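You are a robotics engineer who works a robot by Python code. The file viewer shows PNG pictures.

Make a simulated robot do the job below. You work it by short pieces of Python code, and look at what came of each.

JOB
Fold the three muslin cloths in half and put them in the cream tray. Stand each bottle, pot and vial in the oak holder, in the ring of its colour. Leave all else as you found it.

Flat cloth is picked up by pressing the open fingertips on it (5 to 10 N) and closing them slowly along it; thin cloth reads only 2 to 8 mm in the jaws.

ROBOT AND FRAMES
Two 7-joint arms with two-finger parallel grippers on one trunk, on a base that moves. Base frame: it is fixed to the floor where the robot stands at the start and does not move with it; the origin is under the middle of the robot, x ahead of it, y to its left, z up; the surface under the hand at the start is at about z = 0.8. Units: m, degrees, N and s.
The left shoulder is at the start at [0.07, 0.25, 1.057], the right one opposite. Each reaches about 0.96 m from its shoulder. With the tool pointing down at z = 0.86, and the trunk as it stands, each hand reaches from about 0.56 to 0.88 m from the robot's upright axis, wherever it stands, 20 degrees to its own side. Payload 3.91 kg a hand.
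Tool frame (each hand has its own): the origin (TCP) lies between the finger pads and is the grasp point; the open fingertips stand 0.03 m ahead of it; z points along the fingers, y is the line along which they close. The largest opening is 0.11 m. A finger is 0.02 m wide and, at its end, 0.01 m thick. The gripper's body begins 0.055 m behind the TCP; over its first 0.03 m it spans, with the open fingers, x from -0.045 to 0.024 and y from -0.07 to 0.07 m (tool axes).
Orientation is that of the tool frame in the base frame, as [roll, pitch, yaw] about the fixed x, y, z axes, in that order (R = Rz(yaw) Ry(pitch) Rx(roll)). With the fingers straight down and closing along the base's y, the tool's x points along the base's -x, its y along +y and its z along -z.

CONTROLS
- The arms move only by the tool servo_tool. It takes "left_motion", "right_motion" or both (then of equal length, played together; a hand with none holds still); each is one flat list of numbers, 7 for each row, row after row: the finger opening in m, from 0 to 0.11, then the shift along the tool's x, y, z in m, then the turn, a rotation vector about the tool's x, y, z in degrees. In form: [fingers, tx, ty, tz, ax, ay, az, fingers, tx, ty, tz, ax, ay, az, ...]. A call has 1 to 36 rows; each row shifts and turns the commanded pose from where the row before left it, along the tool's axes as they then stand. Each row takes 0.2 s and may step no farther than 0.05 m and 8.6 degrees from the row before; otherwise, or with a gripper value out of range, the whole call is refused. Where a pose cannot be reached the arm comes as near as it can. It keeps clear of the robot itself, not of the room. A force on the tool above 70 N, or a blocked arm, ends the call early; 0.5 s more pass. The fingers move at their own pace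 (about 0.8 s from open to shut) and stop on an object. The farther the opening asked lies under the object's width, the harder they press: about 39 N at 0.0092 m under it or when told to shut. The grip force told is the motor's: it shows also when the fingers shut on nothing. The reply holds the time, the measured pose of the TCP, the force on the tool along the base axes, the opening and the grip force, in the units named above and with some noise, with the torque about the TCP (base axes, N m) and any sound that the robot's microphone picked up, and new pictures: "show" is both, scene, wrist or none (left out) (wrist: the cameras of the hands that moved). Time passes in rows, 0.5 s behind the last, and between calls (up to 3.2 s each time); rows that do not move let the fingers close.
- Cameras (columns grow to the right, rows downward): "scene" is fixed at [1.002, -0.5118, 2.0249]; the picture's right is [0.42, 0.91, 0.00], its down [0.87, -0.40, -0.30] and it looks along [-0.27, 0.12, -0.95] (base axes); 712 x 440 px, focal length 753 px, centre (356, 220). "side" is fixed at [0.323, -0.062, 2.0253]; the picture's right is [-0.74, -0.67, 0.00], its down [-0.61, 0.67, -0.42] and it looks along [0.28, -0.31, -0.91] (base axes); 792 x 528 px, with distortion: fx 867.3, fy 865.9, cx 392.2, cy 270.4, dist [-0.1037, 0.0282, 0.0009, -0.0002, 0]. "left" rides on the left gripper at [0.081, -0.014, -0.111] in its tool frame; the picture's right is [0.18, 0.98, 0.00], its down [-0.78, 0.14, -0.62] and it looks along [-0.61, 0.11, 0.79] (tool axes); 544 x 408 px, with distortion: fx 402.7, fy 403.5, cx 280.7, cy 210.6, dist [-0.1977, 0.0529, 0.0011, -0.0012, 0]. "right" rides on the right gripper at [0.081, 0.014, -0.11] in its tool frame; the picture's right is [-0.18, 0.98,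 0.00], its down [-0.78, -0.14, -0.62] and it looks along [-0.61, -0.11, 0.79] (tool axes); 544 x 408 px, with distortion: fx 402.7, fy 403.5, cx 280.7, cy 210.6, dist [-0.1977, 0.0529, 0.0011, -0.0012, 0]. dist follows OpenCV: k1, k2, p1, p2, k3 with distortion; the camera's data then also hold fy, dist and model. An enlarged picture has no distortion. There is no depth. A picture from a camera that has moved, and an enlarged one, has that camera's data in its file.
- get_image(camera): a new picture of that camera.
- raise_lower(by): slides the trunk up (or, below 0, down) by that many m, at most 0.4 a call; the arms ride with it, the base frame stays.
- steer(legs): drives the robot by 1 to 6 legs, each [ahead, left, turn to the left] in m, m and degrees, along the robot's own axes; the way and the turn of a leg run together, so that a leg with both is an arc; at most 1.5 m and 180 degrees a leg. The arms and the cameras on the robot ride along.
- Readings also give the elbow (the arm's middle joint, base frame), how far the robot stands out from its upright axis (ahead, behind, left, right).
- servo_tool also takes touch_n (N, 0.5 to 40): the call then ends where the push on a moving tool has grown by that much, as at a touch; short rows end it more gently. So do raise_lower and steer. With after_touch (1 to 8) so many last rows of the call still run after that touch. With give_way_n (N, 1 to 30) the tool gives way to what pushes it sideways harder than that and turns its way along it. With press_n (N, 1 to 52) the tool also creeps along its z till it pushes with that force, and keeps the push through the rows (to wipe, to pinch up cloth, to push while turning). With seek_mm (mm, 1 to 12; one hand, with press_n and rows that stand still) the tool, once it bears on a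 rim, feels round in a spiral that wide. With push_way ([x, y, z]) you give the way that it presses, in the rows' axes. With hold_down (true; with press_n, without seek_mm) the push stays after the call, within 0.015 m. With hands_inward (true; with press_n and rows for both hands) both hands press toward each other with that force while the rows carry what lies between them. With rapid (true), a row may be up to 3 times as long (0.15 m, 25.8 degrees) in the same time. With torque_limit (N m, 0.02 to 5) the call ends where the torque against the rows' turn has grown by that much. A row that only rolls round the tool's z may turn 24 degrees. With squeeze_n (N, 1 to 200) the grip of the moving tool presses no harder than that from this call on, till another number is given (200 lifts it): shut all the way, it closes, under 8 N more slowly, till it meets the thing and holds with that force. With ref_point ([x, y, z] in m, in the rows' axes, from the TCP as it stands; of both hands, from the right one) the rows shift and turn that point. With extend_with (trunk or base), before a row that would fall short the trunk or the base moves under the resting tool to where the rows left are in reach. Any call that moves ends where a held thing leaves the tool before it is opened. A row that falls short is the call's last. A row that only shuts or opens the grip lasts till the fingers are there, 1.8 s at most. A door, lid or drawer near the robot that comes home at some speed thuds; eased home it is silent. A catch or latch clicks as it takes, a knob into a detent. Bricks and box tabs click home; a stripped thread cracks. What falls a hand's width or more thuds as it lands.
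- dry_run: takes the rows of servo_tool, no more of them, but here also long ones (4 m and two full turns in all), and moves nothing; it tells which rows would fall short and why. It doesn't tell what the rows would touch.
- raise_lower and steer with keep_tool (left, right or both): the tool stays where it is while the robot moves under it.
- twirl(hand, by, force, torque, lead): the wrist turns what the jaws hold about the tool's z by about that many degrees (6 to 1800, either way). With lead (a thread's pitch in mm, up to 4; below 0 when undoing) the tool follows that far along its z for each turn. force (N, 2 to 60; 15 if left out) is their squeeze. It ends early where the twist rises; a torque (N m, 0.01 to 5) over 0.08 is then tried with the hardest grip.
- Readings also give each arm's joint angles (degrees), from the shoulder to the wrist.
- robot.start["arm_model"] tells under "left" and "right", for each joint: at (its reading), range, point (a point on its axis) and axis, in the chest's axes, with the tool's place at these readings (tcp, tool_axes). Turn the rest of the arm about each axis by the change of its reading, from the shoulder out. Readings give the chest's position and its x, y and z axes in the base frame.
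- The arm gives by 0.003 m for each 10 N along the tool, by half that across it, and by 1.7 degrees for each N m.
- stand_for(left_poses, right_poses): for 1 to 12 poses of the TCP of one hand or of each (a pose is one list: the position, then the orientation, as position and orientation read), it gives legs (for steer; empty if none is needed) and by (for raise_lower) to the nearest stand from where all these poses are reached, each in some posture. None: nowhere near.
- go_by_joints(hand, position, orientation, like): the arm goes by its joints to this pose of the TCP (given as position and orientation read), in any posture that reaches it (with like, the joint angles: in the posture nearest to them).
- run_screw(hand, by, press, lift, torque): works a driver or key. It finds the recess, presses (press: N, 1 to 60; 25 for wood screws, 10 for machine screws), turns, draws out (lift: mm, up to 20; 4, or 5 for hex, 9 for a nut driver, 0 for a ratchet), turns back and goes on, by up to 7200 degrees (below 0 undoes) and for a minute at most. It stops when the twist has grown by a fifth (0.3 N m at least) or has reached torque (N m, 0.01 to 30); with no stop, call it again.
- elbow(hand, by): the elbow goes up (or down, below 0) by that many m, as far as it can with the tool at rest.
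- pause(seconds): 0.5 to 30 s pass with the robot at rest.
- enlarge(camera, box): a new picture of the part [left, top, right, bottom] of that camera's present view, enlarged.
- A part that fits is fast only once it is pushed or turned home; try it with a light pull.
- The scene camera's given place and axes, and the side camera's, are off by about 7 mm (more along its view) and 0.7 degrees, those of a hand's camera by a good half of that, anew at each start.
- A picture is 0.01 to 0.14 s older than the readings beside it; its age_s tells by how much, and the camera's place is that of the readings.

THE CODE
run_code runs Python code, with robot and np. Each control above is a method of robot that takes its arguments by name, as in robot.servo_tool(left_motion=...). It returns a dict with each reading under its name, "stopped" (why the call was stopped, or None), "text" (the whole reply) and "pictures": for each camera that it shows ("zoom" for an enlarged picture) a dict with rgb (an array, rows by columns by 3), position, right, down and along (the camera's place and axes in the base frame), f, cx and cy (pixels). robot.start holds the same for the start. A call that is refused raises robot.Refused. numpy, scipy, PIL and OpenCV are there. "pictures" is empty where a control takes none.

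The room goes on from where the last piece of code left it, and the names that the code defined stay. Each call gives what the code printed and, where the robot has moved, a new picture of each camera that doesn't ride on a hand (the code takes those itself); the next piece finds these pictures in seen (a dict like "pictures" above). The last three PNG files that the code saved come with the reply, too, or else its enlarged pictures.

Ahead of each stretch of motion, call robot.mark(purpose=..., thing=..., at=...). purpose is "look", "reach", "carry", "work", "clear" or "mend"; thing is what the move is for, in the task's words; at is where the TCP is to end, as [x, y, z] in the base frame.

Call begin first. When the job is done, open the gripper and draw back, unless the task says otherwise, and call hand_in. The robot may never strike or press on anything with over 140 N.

Request:
begin()

```text
The code runs in /workdir/runs/start0.
clock: 0.0
left_position: [0.4898, -0.0954, 0.95]
left_orientation: [179.8, -0.1, 179.8]
left_contact_force: [0.0, 0.0, 0.0]
left_moment: [0.0, 0.0, 0.0]
left_finger_gap: 0.11
left_grip_force: 0.0
left_joint angles: [93.0, 5.9, -80.7, 95.7, -86.1, 99.3, -89.9]
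left_elbow: [0.469, 0.2711, 1.0808]
right_position: [0.345, -0.5243, 1.0419]
right_orientation: [180.0, -0.5, 179.9]
right_contact_force: [0.0, 0.0, 0.0]
right_moment: [0.0, 0.0, 0.0]
right_finger_gap: 0.11
right_grip_force: 0.0
right_joint angles: [40.0, 112.5, -23.5, 119.3, -65.8, 97.4, -161.1]
right_elbow: [-0.0101, -0.623, 1.1798]
trunk travel left (down, up): [-0.492, 0.448]
robot x, y, heading: [-0.0003, -0.0029, 0.2]
stands out: [0.54, 0.29, 0.33, 0.7]
chest position: [0.0029, -0.0023, 1.0566]
chest axes: [[1.0, 0.0, -0.0028], [0.0, 1.0, 0.0021], [0.0028, -0.0021, 1.0]]
at 0 s; pictures: scene, side
```

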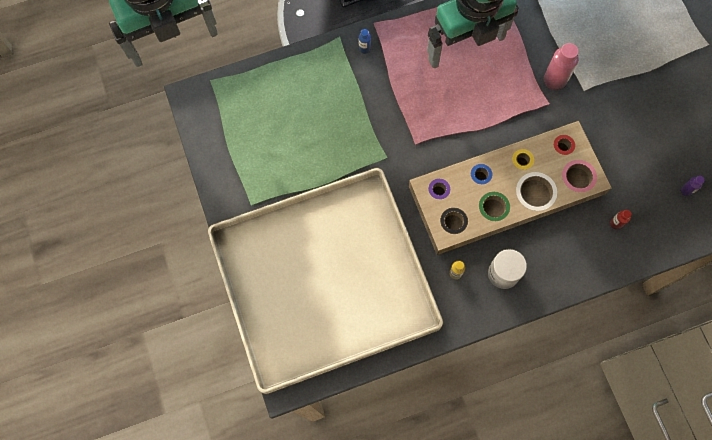

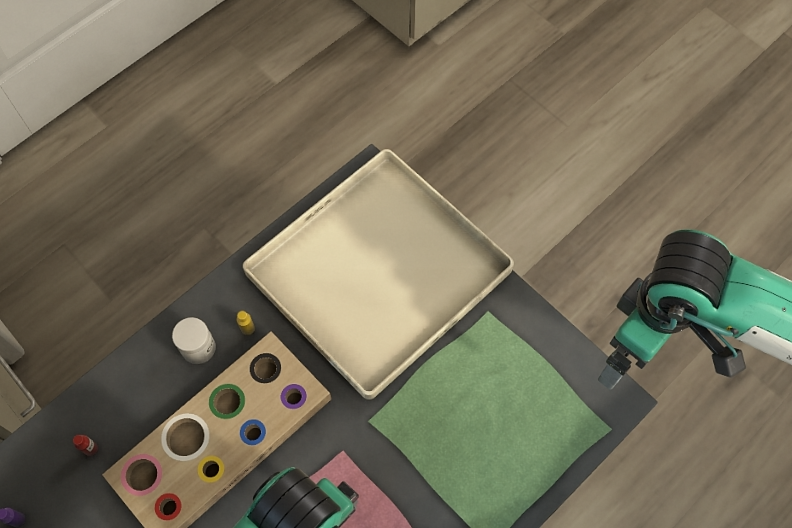

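```python
import cv2, json
from PIL import Image
print(robot.start.keys())
for k,v in robot.start.items():
    if k not in('pictures',): print(k, v if len(str(v))<3000 else str(v)[:3000])
for c,p in robot.start['pictures'].items():
    print(c,{k:(v if k!='rgb' else v.shape) for k,v in p.items()})
L=robot.get_image(camera='left');R=robot.get_image(camera='right')
print(L['text'])
for r,c in((L,'left'),(R,'right')):
    p=r['pictures'][c]
    print(c,{k:(v if k!='rgb' else v.shape) for k,v in p.items()})
    Image.fromarray(p['rgb']).resize((1088,816),Image.LANCZOS).save(c+'.png')
```

```text
dict_keys(['stopped', 'text', 'clock', 'left_position', 'left_orientation', 'left_contact_force', 'left_moment', 'left_finger_gap', 'left_grip_force', 'left_joint angles', 'left_elbow', 'right_position', 'right_orientation', 'right_contact_force', 'right_moment', 'right_finger_gap', 'right_grip_force', 'right_joint angles', 'right_elbow', 'trunk travel left (down, up)', 'robot x, y, heading', 'stands out', 'chest position', 'chest axes', 'pictures', 'arm_model'])
stopped None
text clock: 0.0
left_position: [0.4898, -0.0954, 0.95]
left_orientation: [179.8, -0.1, 179.8]
left_contact_force: [0.0, 0.0, 0.0]
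left_moment: [0.0, 0.0, 0.0]
left_finger_gap: 0.11
left_grip_force: 0.0
left_joint angles: [93.0, 5.9, -80.7, 95.7, -86.1, 99.3, -89.9]
left_elbow: [0.469, 0.2711, 1.0808]
right_position: [0.345, -0.5243, 1.0419]
right_orientation: [180.0, -0.5, 179.9]
right_contact_force: [0.0, 0.0, 0.0]
right_moment: [0.0, 0.0, 0.0]
right_finger_gap: 0.11
right_grip_force: 0.0
right_joint angles: [40.0, 112.5, -23.5, 119.3, -65.8, 97.4, -161.1]
right_elbow: [-0.0101, -0.623, 1.1798]
trunk travel left (down, up): [-0.492, 0.448]
robot x, y, heading: [-0.0003, -0.0029, 0.2]
stands out: [0.54, 0.29, 0.33, 0.7]
chest position: [0.0029, -0.0023, 1.0566]
chest axes: [[1.0, 0.0, -0.0028], [0.0, 1.0, 0.0021], [0.0028, -0.0021, 1.0]]
clock 0.0
left_position [0.4898, -0.0954, 0.95]
left_orientation [179.8, -0.1, 179.8]
left_contact_force [0.0, 0.0, 0.0]
left_moment [0.0, 0.0, 0.0]
left_finger_gap 0.11
left_grip_force 0.0
left_joint angles [93.0, 5.9, -80.7, 95.7, -86.1, 99.3, -89.9]
left_elbow [0.469, 0.2711, 1.0808]
right_position [0.345, -0.5243, 1.0419]
right_orientation [180.0, -0.5, 179.9]
right_contact_force [0.0, 0.0, 0.0]
right_moment [0.0, 0.0, 0.0]
right_finger_gap 0.11
right_grip_force 0.0
right_joint angles [40.0, 112.5, -23.5, 119.3, -65.8, 97.4, -161.1]
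right_elbow [-0.0101, -0.623, 1.1798]
trunk travel left (down, up) [-0.492, 0.448]
robot x, y, heading [-0.0003, -0.0029, 0.2]
stands out [0.54, 0.29, 0.33, 0.7]
chest position [0.0029, -0.0023, 1.0566]
chest axes [[1.0, 0.0, -0.0028], [0.0, 1.0, 0.0021], [0.0028, -0.0021, 1.0]]
arm_model {'left': {'at': [93.03, 5.9, -80.73, 95.67, -86.06, 99.26, -89.9], 'range': [[-66.0, 170.0], [-23.0, 147.0], [-147.0, 147.0], [2.0, 144.0], [-164.0, 164.0], [-115.0, 115.0], [-172.0, 172.0]], 'point': [[0.067, 0.1766, 0.0002], [0.067, 0.2522, 0.0], [0.1862, 0.2645, 0.0066], [0.4661, 0.2737, 0.0254], [0.4853, 0.157, 0.046], [0.4838, -0.0913, 0.0869], [0.484, -0.0913, 0.0319]], 'axis': [[0.0, -1.0, 0.0021], [-0.0556, 0.0021, 0.9984], [-0.9932, -0.1029, -0.0551], [0.0714, -0.1622, -0.9842], [0.0062, 0.9867, -0.1622], [1.0, -0.0057, 0.0036], [-0.0036, 0.0014, 1.0]], 'slides': [False, False, False, False, False, False, False], 'tcp': [0.4845, -0.0915, -0.1031], 'tool_axes': [[-1.0, 0.004, -0.0036], [0.004, 1.0, -0.0014], [0.0036, -0.0014, -1.0]]}, 'right': {'at': [40.0, 112.49, -23.5, 119.34, -65.83, 97.44, -161.14], 'range': [[-66.0, 170.0], [-23.0, 147.0], [-147.0, 147.0], [2.0, 144.0], [-164.0, 164.0], [-115.0, 115.0], [-172.0, 172.0]], 'point': [[0.067, -0.1722, 0.0009], [0.067, -0.2478, 0.001], [0.0374, -0.3586, 0.0363], [-0.0129, -0.6202, 0.1249], [0.1032, -0.5999, 0.148], [0.3394, -0.5194, 0.1798], [0.3393, -0.5196, 0.1248]], 'axis': [[0.0, -1.0, 0.0021], [-0.7642, -0.0013, -0.6449], [-0.2467, -0.9234, 0.2942], [-0.2417, 0.3526, 0.904], [0.939, 0.32, 0.1262], [-0.3223, 0.9466, -0.0025], [-0.0024, -0.0034, -1.0]], 'slides': [False, False, False, False, False, False, False], 'tcp': [0.339, -0.52, -0.0102], 'tool_axes': [[-1.0, 0.001, 0.0024], [0.001, 1.0, -0.0034], [-0.0024, -0.0034, -1.0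]]}}
scene {'position': array([ 1.002 , -0.5118,  2.0249]), 'right': array([0.4157, 0.9095, 0.    ]), 'down': array([ 0.8679, -0.3966, -0.299 ]), 'along': array([-0.2719,  0.1243, -0.9543]), 'f': 752.7, 'cx': 356.0, 'cy': 220.0, 'age_s': 0.035, 'rgb': (440, 712, 3)}
right {'position': array([ 0.2652, -0.5096,  1.152 ]), 'right': array([ 1.787e-01,  9.839e-01, -7.000e-04]), 'down': array([ 0.7804, -0.1413,  0.6091]), 'along': array([ 0.5992, -0.1094, -0.793 ]), 'f': 402.7, 'cx': 280.7, 'cy': 210.6, 'fy': 403.5, 'dist': array([-0.1977,  0.0529,  0.0011, -0.0012,  0.    ]), 'model': 'radial', 'age_s': 0.047, 'rgb': (408, 544, 3)}
left {'position': array([ 0.4098, -0.1104,  1.0603]), 'right': array([-0.1747,  0.9846,  0.0032]), 'down': array([0.7772, 0.1359, 0.6144]), 'along': array([ 0.6046,  0.1098, -0.7889]), 'f': 402.7, 'cx': 280.7, 'cy': 210.6, 'fy': 403.5, 'dist': array([-0.1977,  0.0529,  0.0011, -0.0012,  0.    ]), 'model': 'radial', 'age_s': 0.032, 'rgb': (408, 544, 3)}
side {'position': array([ 0.323 , -0.062 ,  2.0253]), 'right': array([-0.7391, -0.6736,  0.    ]), 'down': array([-0.6124,  0.6721, -0.4163]), 'along': array([ 0.2804, -0.3077, -0.9092]), 'f': 867.3, 'cx': 392.2, 'cy': 270.4, 'fy': 865.9, 'dist': array([-0.1037,  0.0282,  0.0009, -0.0002,  0.    ]), 'model': 'radial', 'age_s': 0.043, 'rgb': (528, 792, 3)}
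taken
left {'position': array([ 0.4098, -0.1104,  1.0603]), 'right': array([-0.1747,  0.9846,  0.0032]), 'down': array([0.7772, 0.1359, 0.6144]), 'along': array([ 0.6046,  0.1098, -0.7889]), 'f': 402.7, 'cx': 280.7, 'cy': 210.6, 'fy': 403.5, 'dist': array([-0.1977,  0.0529,  0.0011, -0.0012,  0.    ]), 'model': 'radial', 'age_s': 0.032, 'rgb': (408, 544, 3)}
right {'position': array([ 0.2652, -0.5096,  1.152 ]), 'right': array([ 1.787e-01,  9.839e-01, -7.000e-04]), 'down': array([ 0.7804, -0.1413,  0.6091]), 'along': array([ 0.5992, -0.1094, -0.793 ]), 'f': 402.7, 'cx': 280.7, 'cy': 210.6, 'fy': 403.5, 'dist': array([-0.1977,  0.0529,  0.0011, -0.0012,  0.    ]), 'model': 'radial', 'age_s': 0.047, 'rgb': (408, 544, 3)}
at 0 s; pictures: left.png, right.png
```

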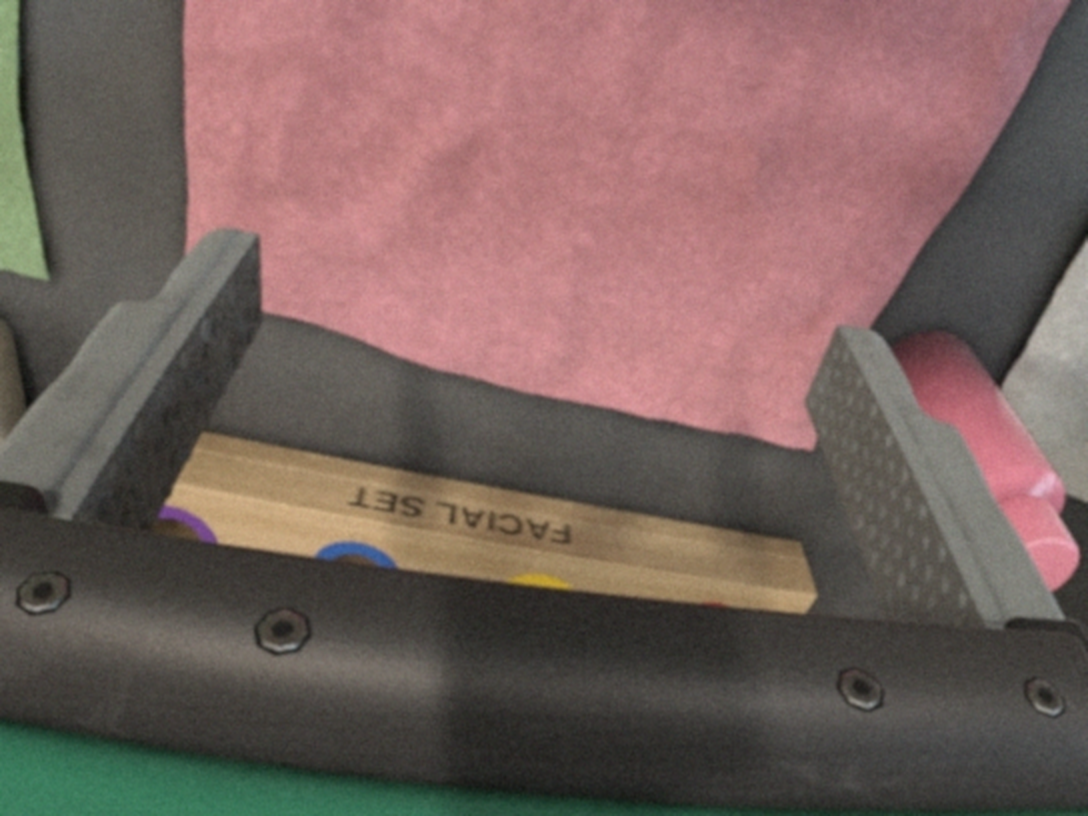

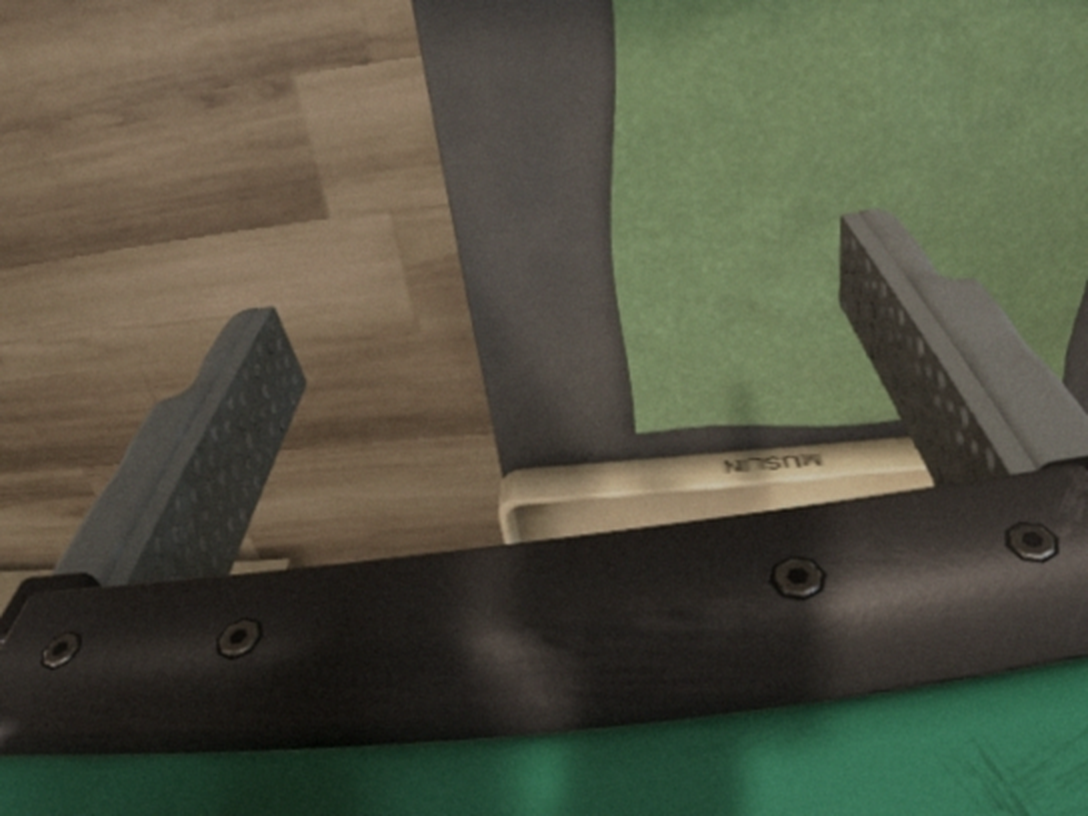

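```python
def zoom(cam,box,name):
    r=robot.enlarge(camera=cam,box=box)
    p=r['pictures']['zoom']
    Image.fromarray(p['rgb']).save(name)
    print(name,{k:(v if k!='rgb' else v.shape) for k,v in p.items()})
    return p
Z1=zoom('scene',[400,110,640,300],'z1.png')
Z2=zoom('scene',[500,0,712,260],'z2.png')
Z3=zoom('side',[0,290,340,528],'z3.png')
```

```text
z1.png {'position': array([ 1.002 , -0.5118,  2.0249]), 'right': array([0.4157, 0.9095, 0.    ]), 'down': array([ 0.8679, -0.3966, -0.299 ]), 'along': array([-0.2719,  0.1243, -0.9543]), 'f': 1743.1, 'cx': -23.8, 'cy': 254.7, 'age_s': 0.035, 'rgb': (440, 712, 3)}
z2.png {'position': array([ 1.002 , -0.5118,  2.0249]), 'right': array([0.4157, 0.9095, 0.    ]), 'down': array([ 0.8679, -0.3966, -0.299 ]), 'along': array([-0.2719,  0.1243, -0.9543]), 'f': 1273.8, 'cx': 109.5, 'cy': 372.3, 'age_s': 0.035, 'rgb': (440, 712, 3)}
z3.png {'position': array([ 0.323 , -0.062 ,  2.0253]), 'right': array([-0.7391, -0.6736,  0.    ]), 'down': array([-0.6124,  0.6721, -0.4163]), 'along': array([ 0.2804, -0.3077, -0.9092]), 'f': 1848.1, 'cx': 881.7, 'cy': -41.9, 'age_s': 0.043, 'rgb': (524, 792, 3)}
at 0 s; pictures: z1.png, z2.png, z3.png
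```

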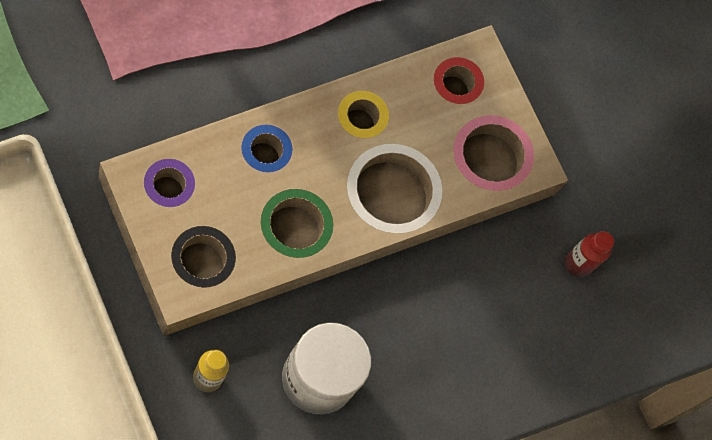

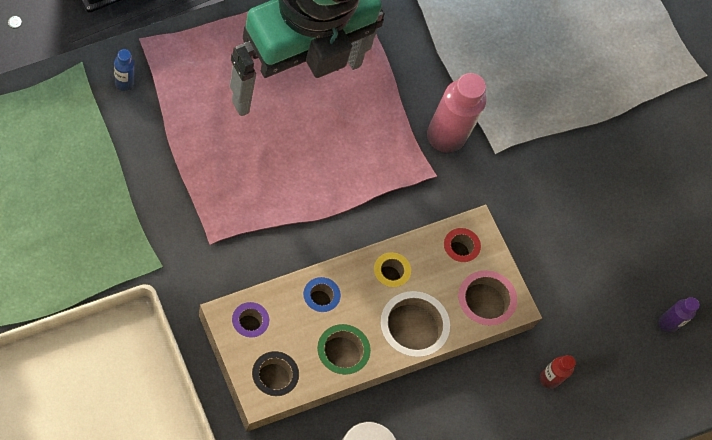

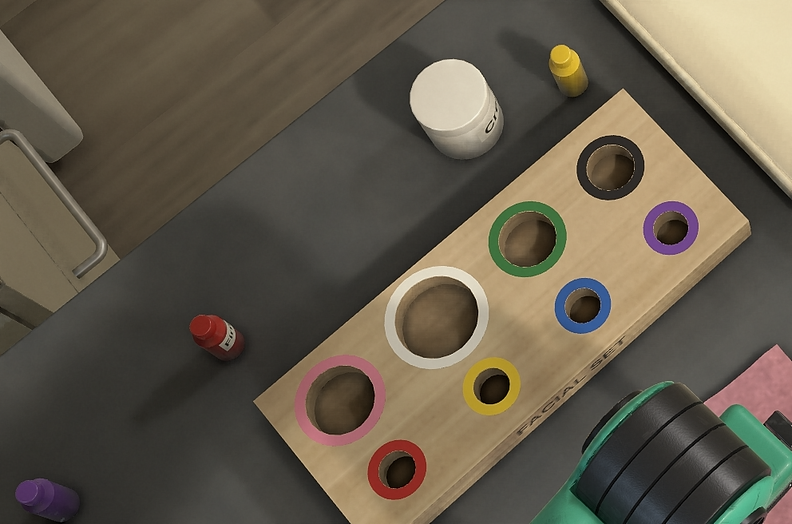

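```python
from scipy.spatial.transform import Rotation as Rot
def camK(p):
    return np.array([[p['f'],0,p['cx']],[0,p.get('fy',p['f']),p['cy']],[0,0,1.]]), np.array(p.get('dist',np.zeros(5)),float)
def camR(p): return np.array([p['right'],p['down'],p['along']],float)
def ray(p,uv):
    K,D=camK(p)
    n=cv2.undistortPointsIter(np.array([[uv]],float),K,D,None,None,(cv2.TERM_CRITERIA_COUNT|cv2.TERM_CRITERIA_EPS,50,1e-9))[0,0]
    d=camR(p).T@np.array([n[0],n[1],1.]); return np.array(p['position'],float),d/np.linalg.norm(d)
def onz(p,uv,z):
    o,d=ray(p,uv); return o+d*(z-o[2])/d[2]
def proj(p,X):
    X=np.atleast_2d(np.array(X,float)); K,D=camK(p)
    c=(X-p['position'])@camR(p).T
    x=c[:,0]/c[:,2];y=c[:,1]/c[:,2];r2=x*x+y*y
    k=1+D[0]*r2+D[1]*r2*r2
    xd=x*k+2*D[2]*x*y+D[3]*(r2+2*x*x); yd=y*k+D[2]*(r2+2*y*y)+2*D[3]*x*y
    return np.stack([K[0,0]*xd+K[0,2],K[1,1]*yd+K[1,2]],1)
def tri(obs):
    A=np.zeros((3,3));b=np.zeros(3)
    rs=[ray(p,uv) for p,uv in obs]
    for o,d in rs:
        M=np.eye(3)-np.outer(d,d);A+=M;b+=M@o
    X=np.linalg.solve(A,b)
    return X,[float(np.linalg.norm(np.cross(X-o,d))) for o,d in rs]
def topdown(p,z,x0=0.28,x1=1.0,y0=-0.65,y1=0.45,s=1000,grid=True,step=0.05):
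    # picture: up = +x, left = +y
    H=int((x1-x0)*s);W=int((y1-y0)*s)
    xs=x1-(np.arange(H)+.5)/s; ys=y1-(np.arange(W)+.5)/s
    XX,YY=np.meshgrid(xs,ys,indexing='ij')
    P=np.stack([XX.ravel(),YY.ravel(),np.full(XX.size,z)],1)
    uv=proj(p,P).astype(np.float32)
    c=(P-p['position'])@camR(p).T
    bad=(c[:,2]<0.01)|((c[:,0]**2+c[:,1]**2)>1.3*c[:,2]**2)
    uv[bad]=-10
    im=cv2.remap(p['rgb'],uv[:,0].reshape(H,W),uv[:,1].reshape(H,W),cv2.INTER_CUBIC)
    im=np.ascontiguousarray(im)
    if grid:
        ov=im.copy()
        for x in np.arange(np.ceil(x0/step)*step,x1,step):
            r=int((x1-x)*s);cv2.line(ov,(0,r),(W,r),(0,255,255),1)
        for y in np.arange(np.ceil(y0/step)*step,y1,step):
            c=int((y1-y)*s);cv2.line(ov,(c,0),(c,H),(0,255,255),1)
        im=cv2.addWeighted(im,.75,ov,.25,0)
        for x in np.arange(np.ceil(x0/step)*step,x1,step):
            r=int((x1-x)*s);cv2.putText(im,'%.2f'%x,(2,r-2),0,.4,(255,255,0),1)
        for y in np.arange(np.ceil(y0/step)*step,y1,step):
            c=int((y1-y)*s);cv2.putText(im,'%.2f'%y,(c+2,12),0,.4,(255,255,0),1)
    return im
def save(im,n): Image.fromarray(im).save(n)
S0=robot.start['pictures']['scene'];D0=robot.start['pictures']['side']
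save(topdown(S0,0.8),'t1.png');save(topdown(D0,0.8),'t2.png')
np.set_printoptions(precision=4,suppress=True)
pts={'purple':((169.5,182.5),(670.5,228)),'blue':((267,148),(583,306)),'yellow':((364,113.5),(492,386)),'red':((459,80),(397,469.5)),
'black':((203.5,257),(610,167)),'green':((297,223),(527.5,238.5)),'white':((394.5,188),(437,317.5)),'pink':((494,152.5),(339.5,400)),
'pot top':((332,361),(449,94)),'yel top':((214,362),(562,55)),'red top':((602,242),(203,326))}
for k,(a,b) in pts.items(): print(k,*tri([(Z1,a),(Z3,b)]))
for k,(a,b) in {'green c1':((251,204),(489,312)),'green c2':((386,157),(369,422)),'green c3':((211,79),(611,429)),'pink c':((415,143),(344,451)),'table c':((165,87),(657,402)),'table c2':((270,417),(374,144)),
 'tray1':((210,229),(513,264)),'tray2':((381,170),(369,398)),'tray3':((441,326),(244,266)),'tray4':((262,390),(387,150))}.items(): print(k,*tri([(S0,a),(D0,b)]))
```

```text
purple [ 0.6663 -0.2159  0.8377] [0.01035535568198356, 0.0103553556819837]
blue [ 0.6718 -0.1402  0.8377] [0.010917800265908129, 0.010917800265908287]
yellow [ 0.6775 -0.0645  0.8391] [0.01162882850785159, 0.011628828507851479]
red [0.6833 0.0112 0.8392] [0.011838492860260964, 0.011838492860260954]
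black [ 0.7268 -0.2187  0.8365] [0.010273211038435408, 0.010273211038435462]
green [ 0.7318 -0.1469  0.8372] [0.010850464718132832, 0.010850464718132653]
white [ 0.7372 -0.0708  0.8367] [0.011310288471665979, 0.011310288471665837]
pink [0.7435 0.007  0.8378] [0.011697881589154392, 0.011697881589154337]
pot top [ 0.8358 -0.1785  0.8604] [0.01032759942883429, 0.010327599428834173]
yel top [ 0.802  -0.2504  0.8543] [0.009671948211735394, 0.009671948211735368]
red top [0.8376 0.0341 0.8564] [0.011880387356194356, 0.011880387356194188]
green c1 [ 0.5487 -0.5123  0.8086] [0.010039595331637561, 0.010039595331637376]
green c2 [ 0.5672 -0.2664  0.8092] [0.009868375244638725, 0.009868375244638808]
green c3 [ 0.3027 -0.4882  0.8167] [0.010094414608350128, 0.010094414608350163]
pink c [ 0.5648 -0.2106  0.8117] [0.010927068792338842, 0.0109270687923387]
table c [ 0.2761 -0.5694  0.8055] [0.010641294684260883, 0.010641294684260824]
table c2 [ 0.8862 -0.6197  0.7983] [0.010645904827195764, 0.010645904827195836]
tray1 [ 0.5682 -0.5907  0.8278] [0.009708737663583496, 0.009708737663583338]
tray2 [ 0.5893 -0.2884  0.8232] [0.011376728247644132, 0.011376728247644121]
tray3 [ 0.8726 -0.3135  0.8232] [0.009801797158548915, 0.009801797158548915]
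tray4 [ 0.8473 -0.6116  0.8307] [0.009235512755424448, 0.009235512755424308]
at 0 s; pictures: t1.png, t2.png
```

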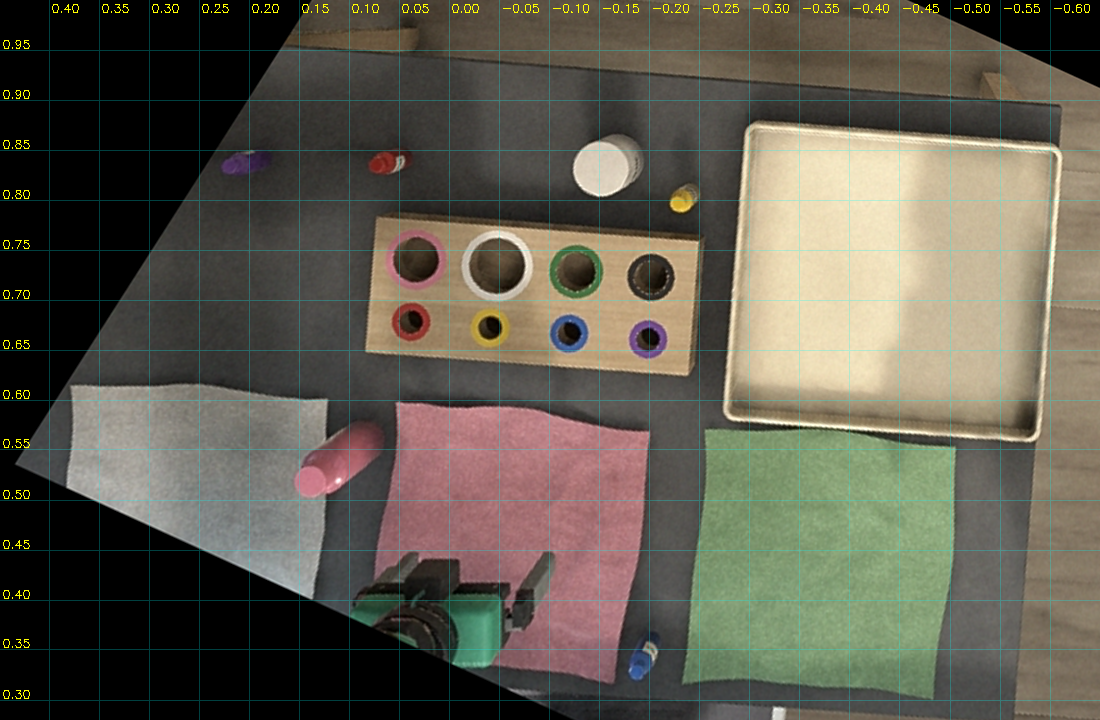

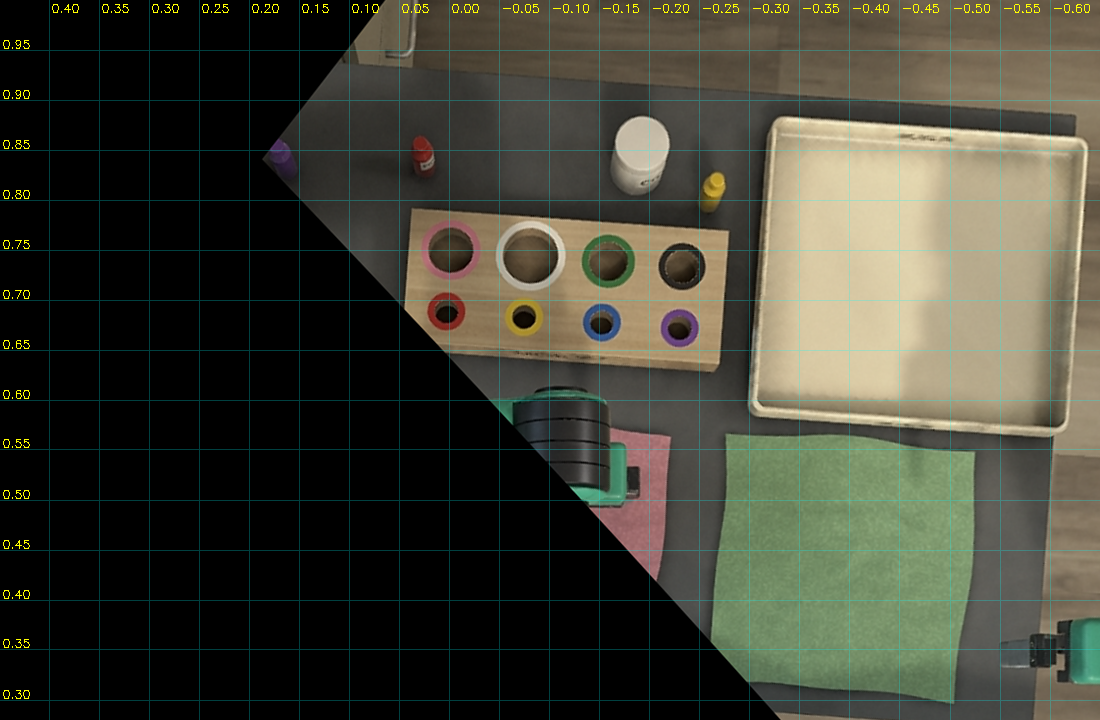

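```python
Z4=zoom('scene',[410,0,530,74],'z4.png')
Z5=zoom('scene',[100,0,230,80],'z5.png')
Z6=zoom('side',[570,290,720,400],'z6.png')
```

```text
z4.png {'position': array([ 1.002 , -0.5118,  2.0249]), 'right': array([0.4157, 0.9095, 0.    ]), 'down': array([ 0.8679, -0.3966, -0.299 ]), 'along': array([-0.2719,  0.1243, -0.9543]), 'f': 4466.0, 'cx': -320.4, 'cy': 1305.3, 'age_s': 0.035, 'rgb': (440, 712, 3)}
z5.png {'position': array([ 1.002 , -0.5118,  2.0249]), 'right': array([0.4157, 0.9095, 0.    ]), 'down': array([ 0.8679, -0.3966, -0.299 ]), 'along': array([-0.2719,  0.1243, -0.9543]), 'f': 4122.5, 'cx': 1402.1, 'cy': 1204.9, 'age_s': 0.035, 'rgb': (440, 712, 3)}
z6.png {'position': array([ 0.323 , -0.062 ,  2.0253]), 'right': array([-0.7391, -0.6736,  0.    ]), 'down': array([-0.6124,  0.6721, -0.4163]), 'along': array([ 0.2804, -0.3077, -0.9092]), 'f': 4050.9, 'cx': -799.8, 'cy': -92.2, 'age_s': 0.043, 'rgb': (524, 792, 3)}
at 0 s; pictures: z4.png, z5.png, z6.png
```

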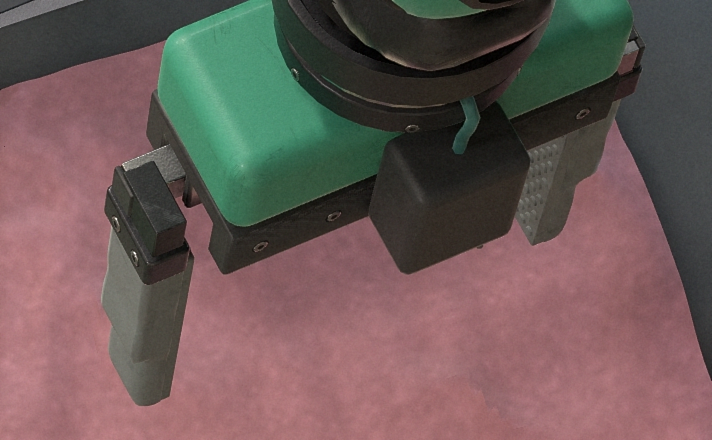

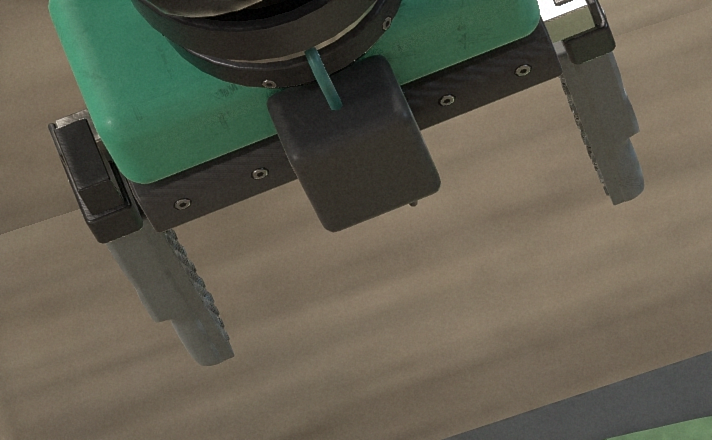

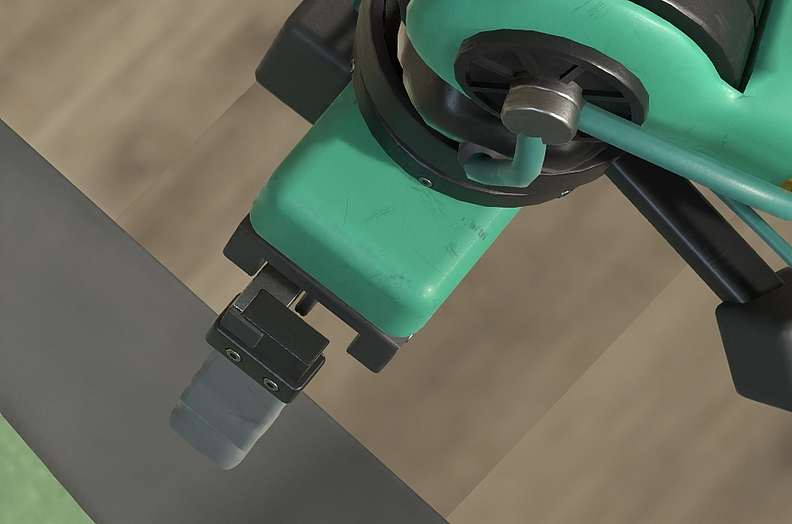

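```python
Z7=zoom('scene',[150,0,420,130],'z7.png')
Z8=zoom('scene',[510,20,630,110],'z8.png')
Z9=zoom('scene',[180,300,460,440],'z9.png')
```

```text
z7.png {'position': array([ 1.002 , -0.5118,  2.0249]), 'right': array([0.4157, 0.9095, 0.    ]), 'down': array([ 0.8679, -0.3966, -0.299 ]), 'along': array([-0.2719,  0.1243, -0.9543]), 'f': 1984.9, 'cx': 543.2, 'cy': 580.1, 'age_s': 0.035, 'rgb': (440, 712, 3)}
z8.png {'position': array([ 1.002 , -0.5118,  2.0249]), 'right': array([0.4157, 0.9095, 0.    ]), 'down': array([ 0.8679, -0.3966, -0.299 ]), 'along': array([-0.2719,  0.1243, -0.9543]), 'f': 3679.9, 'cx': -690.2, 'cy': 977.8, 'age_s': 0.035, 'rgb': (440, 712, 3)}
z9.png {'position': array([ 1.002 , -0.5118,  2.0249]), 'right': array([0.4157, 0.9095, 0.    ]), 'down': array([ 0.8679, -0.3966, -0.299 ]), 'along': array([-0.2719,  0.1243, -0.9543]), 'f': 1914.0, 'cx': 447.5, 'cy': -119.4, 'age_s': 0.035, 'rgb': (440, 712, 3)}
at 0 s; pictures: z7.png, z8.png, z9.png
```

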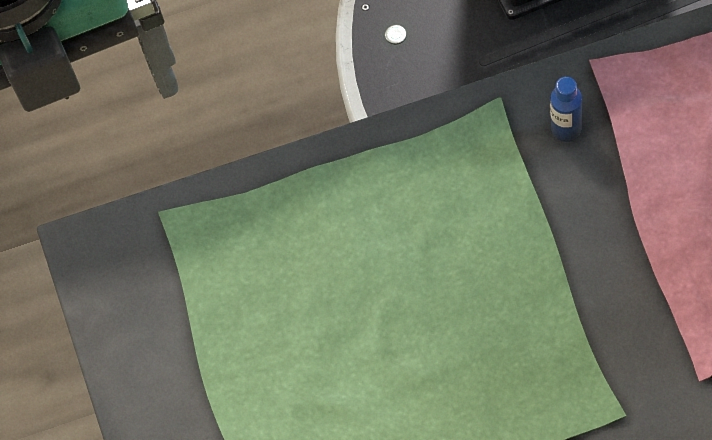

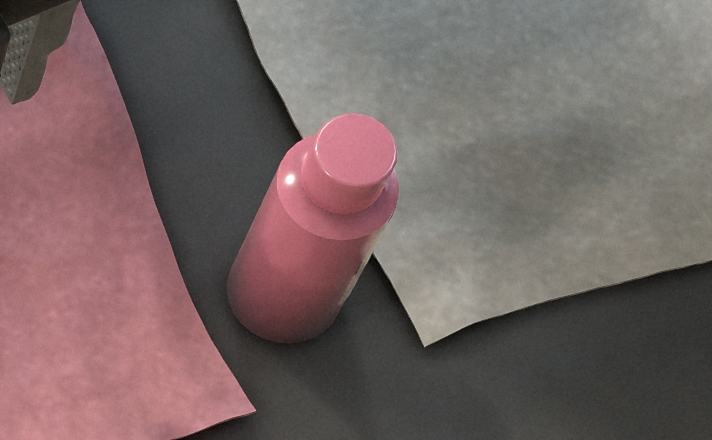

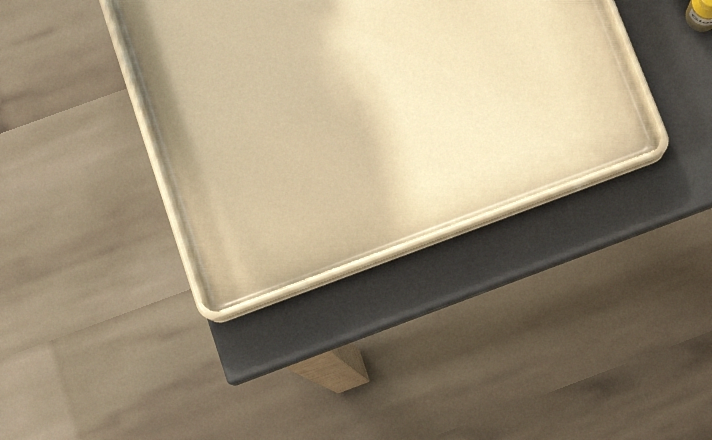

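```python
from scipy.optimize import least_squares
def RofO(o): return Rot.from_euler('xyz',o,degrees=True).as_matrix()
def pose(r,h): return np.array(r[h+'_position'],float),RofO(r[h+'_orientation'])
L0=L['pictures']['left'];R0=R['pictures']['right']
CAMS=['scene','side','left','right']
corr={c:np.zeros(6) for c in CAMS}
def fix(p,c,cc=None):
    cc=(corr if cc is None else cc)[c]
    Rm=camR(p); q=dict(p)
    q['position']=np.array(p['position'])+Rm.T@cc[:3]
    R2=(Rm.T@Rot.from_rotvec(cc[3:]).as_matrix()).T
    q['right'],q['down'],q['along']=R2
    return q
pL,RL=pose(robot.start,'left');pR,RR=pose(robot.start,'right')
OBS=[] # (camname,pic,uv,pointname or xyz,sigma px)
def add(name,*ob):
    for c,p,uv,s in ob: OBS.append((c,p,np.array(uv,float),name,s))
for k,(a,b) in pts.items(): add(k,('scene',Z1,a,1.),('side',Z3,b,1.))
for k,(a,b) in {'g1':((251,204),(489,312)),'g2':((386,157),(369,422)),'g3':((211,79),(611,429)),'p1':((415,143),(344,451)),'tc1':((165,87),(657,402))}.items(): add(k,('scene',S0,a,1.),('side',D0,b,1.))
add('g2',('scene',Z7,(626,415),1.),('left',L0,(49/2,280/2),1.5))
add('g3',('scene',Z7,(159,212),1.))
add('g1',('right',R0,(636/2,433/2),1.5))
add('p2',('scene',Z8,(256,412),1.5),('left',L0,(813/2,450/2),1.5))
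add('h1',('scene',Z1,(492,26),1.5),('left',L0,(816/2,596/2),2))
FT=[('scene',Z5,(234,355),'R',(-.009,-.055,.03),4),('scene',Z5,(613,205),'R',(-.009,.055,.03),4),('side',Z6,(198,450),'R',(0,.062,.029),6),
('scene',Z4,(170,397),'L',(-.009,-.055,.03),4),('scene',Z4,(533,245),'L',(-.009,.055,.03),4)]
FW=[('left',L0,(259/2,234/2),'L',(.009,-.055,.03)),('left',L0,(261/2,313/2),'L',(-.009,-.055,.03)),('left',L0,(838/2,327/2),'L',(.009,.055,.03)),('left',L0,(806/2,402/2),'L',(-.009,.055,.03)),
('right',R0,(274/2,307/2),'R',(.009,-.055,.03)),('right',R0,(306/2,382/2),'R',(-.009,-.055,.03)),('right',R0,(841/2,216/2),'R',(.009,.055,.03)),('right',R0,(841/2,303/2),'R',(-.009,.055,.03))]
for c,p,uv,h,t in FW:
    P,Rm=(pL,RL) if h=='L' else (pR,RR)
    print(c,uv,proj(p,P+Rm@np.array(t)))
names=sorted({o[3] for o in OBS})
X0={n:tri([(o[1],o[2]) for o in OBS if o[3]==n])[0] for n in names}
def res(v):
    cc={c:v[6*i:6*i+6] for i,c in enumerate(CAMS)}
    dL,dR=v[24:27],v[27:30]
    X={n:v[30+3*i:33+3*i] for i,n in enumerate(names)}
    r=[]
    for c in CAMS:
        s=1 if c in('scene','side') else .55
        r+=list(cc[c]/(s*np.array([.005,.005,.008,.009,.009,.009])))
    r+=list(dL/.0025)+list(dR/.0025)
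    for c,p,uv,n,s in OBS:
        d={'left':dL,'right':dR}.get(c,0)
        r+=list((proj(fix(p,c,cc),X[n]-d)[0]-uv)/s)
    for c,p,uv,h,t,s in FT:
        P,Rm=(pL+dL,RL) if h=='L' else (pR+dR,RR)
        r+=list((proj(fix(p,c,cc),P+Rm@np.array(t))[0]-uv)/s)
    for c,p,uv,h,t in FW:
        P,Rm=(pL,RL) if h=='L' else (pR,RR)
        r+=list((proj(fix(p,c,cc),P+Rm@np.array(t))[0]-uv)/2)
    zs=[X[n][2] for n in ('purple','blue','yellow','red','black','green','white','pink')]
    r+=list((zs-np.mean(zs))/.0005)
    zs=[X[n][2] for n in ('g1','g2','g3','p1','p2')]
    r+=list((zs-np.mean(zs))/.002)
    return np.array(r)
sol=least_squares(res,np.concatenate([np.zeros(30)]+[X0[n] for n in names]))
v=sol.x;print(sol.cost,v[:30].reshape(-1,6))
for i,n in enumerate(names): print(n,v[30+3*i:33+3*i])
corr={c:v[6*i:6*i+6].copy() for i,c in enumerate(CAMS)}
print(np.round(sol.fun,1))
```

```text
left (129.5, 117.0) [[144.8969 114.7271]]
left (130.5, 156.5) [[145.2571 154.7686]]
left (419.0, 163.5) [[417.0841 158.9437]]
left (403.0, 201.0) [[402.1756 193.8878]]
right (137.0, 153.5) [[144.3288 160.6345]]
right (153.0, 191.0) [[159.3273 195.6195]]
right (420.5, 108.0) [[417.2125 116.9902]]
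right (420.5, 151.5) [[416.7441 156.9063]]
16.6511443592442 [[ 0.0021 -0.0033  0.0121 -0.0024 -0.0138  0.0007]
 [ 0.0001 -0.0025  0.0038 -0.0016 -0.0036  0.0048]
 [ 0.0027 -0.0022  0.0082  0.0029 -0.0007 -0.0012]
 [ 0.0005  0.0013  0.006  -0.0034  0.0019 -0.0005]
 [ 0.0004 -0.      0.0002 -0.0001 -0.0004  0.0008]]
black [ 0.7252 -0.2252  0.837 ]
blue [ 0.6706 -0.1472  0.837 ]
g1 [ 0.5474 -0.518   0.806 ]
g2 [ 0.5677 -0.2713  0.8066]
g3 [ 0.3016 -0.4959  0.8072]
green [ 0.7303 -0.154   0.8371]
h1 [0.6536 0.0475 0.8341]
p1 [ 0.5642 -0.2172  0.8075]
p2 [0.5961 0.0297 0.8076]
pink [ 0.7418 -0.001   0.8371]
pot top [ 0.8333 -0.1853  0.862 ]
purple [ 0.6652 -0.2225  0.8371]
red [0.6821 0.0033 0.8371]
red top [0.835  0.0255 0.8572]
tc1 [ 0.2751 -0.5757  0.7998]
white [ 0.7356 -0.0785  0.837 ]
yel top [ 0.7998 -0.2566  0.8557]
yellow [ 0.6764 -0.0719  0.8371]
[ 0.4 -0.7  1.5 -0.3 -1.5  0.1  0.  -0.5  0.5 -0.2 -0.4  0.5  1.  -0.8
  1.9  0.6 -0.1 -0.2  0.2  0.5  1.4 -0.7  0.4 -0.1  0.2 -0.   0.1 -0.
 -0.1  0.3  0.1 -0.1  0.  -0.1 -0.1 -0.2 -0.2 -0.1 -0.6  0.3 -0.4  0.4
 -0.1  0.3  0.   0.2  0.2 -0.2  0.1 -0.2 -0.1  0.  -0.1  0.   0.  -0.3
 -0.1 -0.3  0.2  0.1  0.2  0.1  0.1  0.   0.1 -0.   0.5  0.1  0.5 -0.1
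  0.1  0.   0.1 -0.  -0.6 -0.1  0.   0.3  1.3  0.4 -0.9  0.2 -0.6  1.2
 -0.   0.1 -0.2  0.3 -0.1  0.3 -0.6 -0.1 -0.5  0.2 -0.2 -0.1 -0.9 -0.6
  0.2 -0.4  0.4  0.6 -0.1  0.2  0.4 -0.1 -0.2  0.1  0.3  0.1  0.9 -0.3
  0.1  0.   0.5 -1.1  0.1 -0.8 -0.9  0.   0.6 -0.1  0.8  1.1 -0.6 -0.2
 -0.4 -0.6  0.2  0.3  0.1 -0.2 -0.   0.3 -0.4 -0.6 -0.  -0.1  0.2  0.1
 -0.1  0.  -0.1  0.  -0.5 -0.2  0.1  0.3  0.3]
at 0 s; pictures: none, as the robot has not moved
```

```python
Sf=fix(S0,'scene');Df=fix(D0,'side')
save(topdown(Sf,0.806),'t1.png')
AM=robot.start['arm_model']
def fk(h,q,allp=False):
    m=AM[h];Rm=np.eye(3);t=np.zeros(3);pts_=[];ax_=[]
    for i in range(7):
        a=np.array(m['axis'][i]);a=a/np.linalg.norm(a);p=np.array(m['point'][i])
        pts_.append(Rm@p+t);ax_.append(Rm@a)
        Ri=Rot.from_rotvec(a*np.radians(q[i]-m['at'][i])).as_matrix()
        t=t+Rm@(p-Ri@p);Rm=Rm@Ri
    P=Rm@np.array(m['tcp'])+t;T=Rm@np.array(m['tool_axes']).T
    return (P,T,np.array(pts_),np.array(ax_)) if allp else (P,T)
def Rz(a): return Rot.from_euler('z',a,degrees=True).as_matrix()
def ik(h,P,T,base,q0,n=60):
    # base=(x,y,heading,chest z)
    Rb=Rz(base[2]);Pc=Rb.T@(P-np.array([base[0]+.003,base[1],base[3]]));Tc=Rb.T@T
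    rg=np.array(AM[h]['range']);mid=rg.mean(1);hw=(rg[:,1]-rg[:,0])/2
    q=np.array(q0,float)
    for it in range(n):
        p,t,pp,aa=fk(h,q,True)
        e=np.r_[Pc-p,.3*Rot.from_matrix(Tc@t.T).as_rotvec()]
        J=np.vstack([np.cross(aa,p-pp).T,.3*aa.T])
        Ji=J.T@np.linalg.inv(J@J.T+1e-4*np.eye(6))
        u=(q-mid)/hw; g=-(u**7)/hw*30*(it<n-8)
        dq=np.degrees(Ji@e+(np.eye(7)-Ji@J)@g)
        dq*=min(1,15/max(1e-9,abs(dq).max()))
        q=np.clip(q+dq,rg[:,0],rg[:,1])
    p,t,pp,aa=fk(h,q,True)
    err=np.linalg.norm(np.r_[Pc-p,.3*Rot.from_matrix(Tc@t.T).as_rotvec()])
    return q,err,np.minimum(q-rg[:,0],rg[:,1]-q).min(),Rb@pp[3]+np.array([base[0],base[1],base[3]])
def down(camdir,tilt=0,tdir=0):
    # tool down, camera side (tool x) at heading camdir; fingers tilted by tilt toward heading tdir
    x=np.array([np.cos(np.radians(camdir)),np.sin(np.radians(camdir)),0]);z=np.array([0,0,-1.])
    T=np.stack([x,np.cross(z,x),z],1)
    d=np.array([np.cos(np.radians(tdir)),np.sin(np.radians(tdir)),0])
    return Rot.from_rotvec(np.cross(z,d)*np.radians(tilt)).as_matrix()@T
def eul(T): return list(Rot.from_matrix(T).as_euler('xyz',degrees=True))
yw=-4.5;ey=Rz(yw)@[0,1,0];ex=Rz(yw)@[1,0,0]
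qL=[60,40,-60,90,-60,90,120];qR=[60,40,-60,90,-60,90,-120]
print(fk('left',robot.start['left_joint angles']))
def both(C,base,tilt=0,hs=.085):
    out=[]
    for h,s,q0 in(('left',1,qL),('right',-1,qR)):
        q,e,m,el=ik(h,np.array(C)+s*hs*ey,down(yw+90*s,tilt,yw),base,q0)
        out.append('%s e%.3f m%.0f %s'%(h[0],e,m,np.round(q).astype(int)))
    return ' | '.join(out)
for cz in(1.057,1.2,1.3):
    print('cz',cz)
    for nm,C,b,t in[('grey',(.485,.225,.835),(0,0,0),0),('grey up',(.485,.225,1.0),(0,0,0),0),('grey',(.485,.225,.835),(0,.15,0),0),('pink',(.455,-.075,.835),(0,-.3,0),0),('green',(.435,-.385,.835),(0,-.3,0),0),('tray hi',(.84,-.46,.98),(0,-.3,0),20),('tray lo',(.66,-.45,.84),(0,-.3,0),45)]:
        print(nm,b,both(C,(*b,cz),t))
Zc=zoom('scene',[0,0,120,100],'z1.png')
```

```text
(array([ 0.4844, -0.0914, -0.1031]), array([[-1.    ,  0.0044,  0.0039],
       [ 0.0044,  1.    , -0.0012],
       [-0.0039, -0.0012, -1.    ]]))
cz 1.057
grey (0, 0, 0) l e0.000 m25 [ 88  64 -92 119 -93  87 141] | r e0.009 m0 [  93    0  -98   92  -87   82 -172]
grey up (0, 0, 0) l e0.000 m22 [ 121   61 -107  115  -72   93  138] | r e0.018 m0 [ 103    0  -84   89  -77   96 -172]
grey (0, 0.15, 0) l e0.000 m12 [ 93  43 -99 118 -91  83 160] | r e0.026 m0 [  94   21 -100  110  -89   81 -172]
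pink (0, -0.3, 0) l e0.000 m20 [ 86  67 -91 124 -94  87 143] | r e0.000 m3 [  94    0  -98   97  -87   81 -169]
green (0, -0.3, 0) l e0.044 m0 [ 92  20 -97 115 -91  83 172] | r e0.062 m0 [  98   47 -105  129  -91   79 -172]
tray hi (0, -0.3, 0) l e0.020 m7 [  97  -16  -86   17 -100   79  119] | r e0.336 m0 [ 101   25  -98   54  -91   77 -172]
tray lo (0, -0.3, 0) l e0.000 m9 [  70   10  -78   93 -153   86  163] | r e0.000 m4 [ 114   40 -135  113 -138   53 -168]
cz 1.2
grey (0, 0, 0) l e0.000 m31 [  60   60  -82  113 -110   80  139] | r e0.013 m0 [  83   -3 -109   86  -96   71 -172]
grey up (0, 0, 0) l e0.000 m25 [ 92  64 -95 119 -90  88 141] | r e0.010 m0 [  94    0  -96   92  -86   84 -172]
grey (0, 0.15, 0) l e0.000 m16 [  62   41  -84  112 -114   87  156] | r e0.017 m0 [  90   16 -117  104  -97   63 -172]
pink (0, -0.3, 0) l e0.000 m26 [  57   63  -80  118 -112   80  141] | r e0.000 m2 [  82   -3 -108   91  -98   72 -170]
green (0, -0.3, 0) l e0.000 m2 [  56   19  -80  109 -121   98  170] | r e0.025 m0 [ 100   35 -133  122 -105   54 -172]
tray hi (0, -0.3, 0) l e0.015 m7 [  86  -16  -89   17 -104   70  121] | r e0.316 m0 [  93   25 -106   56  -92   64 -172]
tray lo (0, -0.3, 0) l e0.000 m0 [  59    9  -84   84 -164   74  166] | r e0.000 m8 [  93   38 -131  104 -156   53 -160]
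cz 1.3
grey (0, 0, 0) l e0.000 m36 [  48   55  -78  104 -119   73  136] | r e0.024 m0 [  76   -6 -117   77  -99   63 -172]
grey up (0, 0, 0) l e0.000 m27 [  72   62  -86  117 -103   83  140] | r e0.009 m0 [  87   -1 -104   90  -92   76 -172]
grey (0, 0.15, 0) l e0.000 m22 [  48   38  -79  103 -125   83  150] | r e0.015 m0 [  83   11 -126   96 -102   54 -172]
pink (0, -0.3, 0) l e0.000 m34 [  44   58  -76  109 -121   74  138] | r e0.001 m0 [  73   -5 -114   82 -104   66 -172]
green (0, -0.3, 0) l e0.000 m11 [  43   18  -78  100 -134   93  161] | r e0.006 m0 [  89   30 -137  113 -114   48 -172]
tray hi (0, -0.3, 0) l e0.029 m7 [  78  -16  -90   17 -108   63  122] | r e0.316 m0 [  86   23 -109   51  -92   55 -172]
tray lo (0, -0.3, 0) l e0.019 m0 [  56    6  -93   73 -164   63  172] | r e0.012 m0 [  80   35 -129   94 -164   50 -154]
z1.png {'position': array([ 1.002 , -0.5118,  2.0249]), 'right': array([0.4157, 0.9095, 0.    ]), 'down': array([ 0.8679, -0.3966, -0.299 ]), 'along': array([-0.2719,  0.1243, -0.9543]), 'f': 3311.9, 'cx': 1566.4, 'cy': 968.0, 'age_s': 0.035, 'rgb': (440, 712, 3)}
at 0 s; pictures: t1.png, z1.png
```

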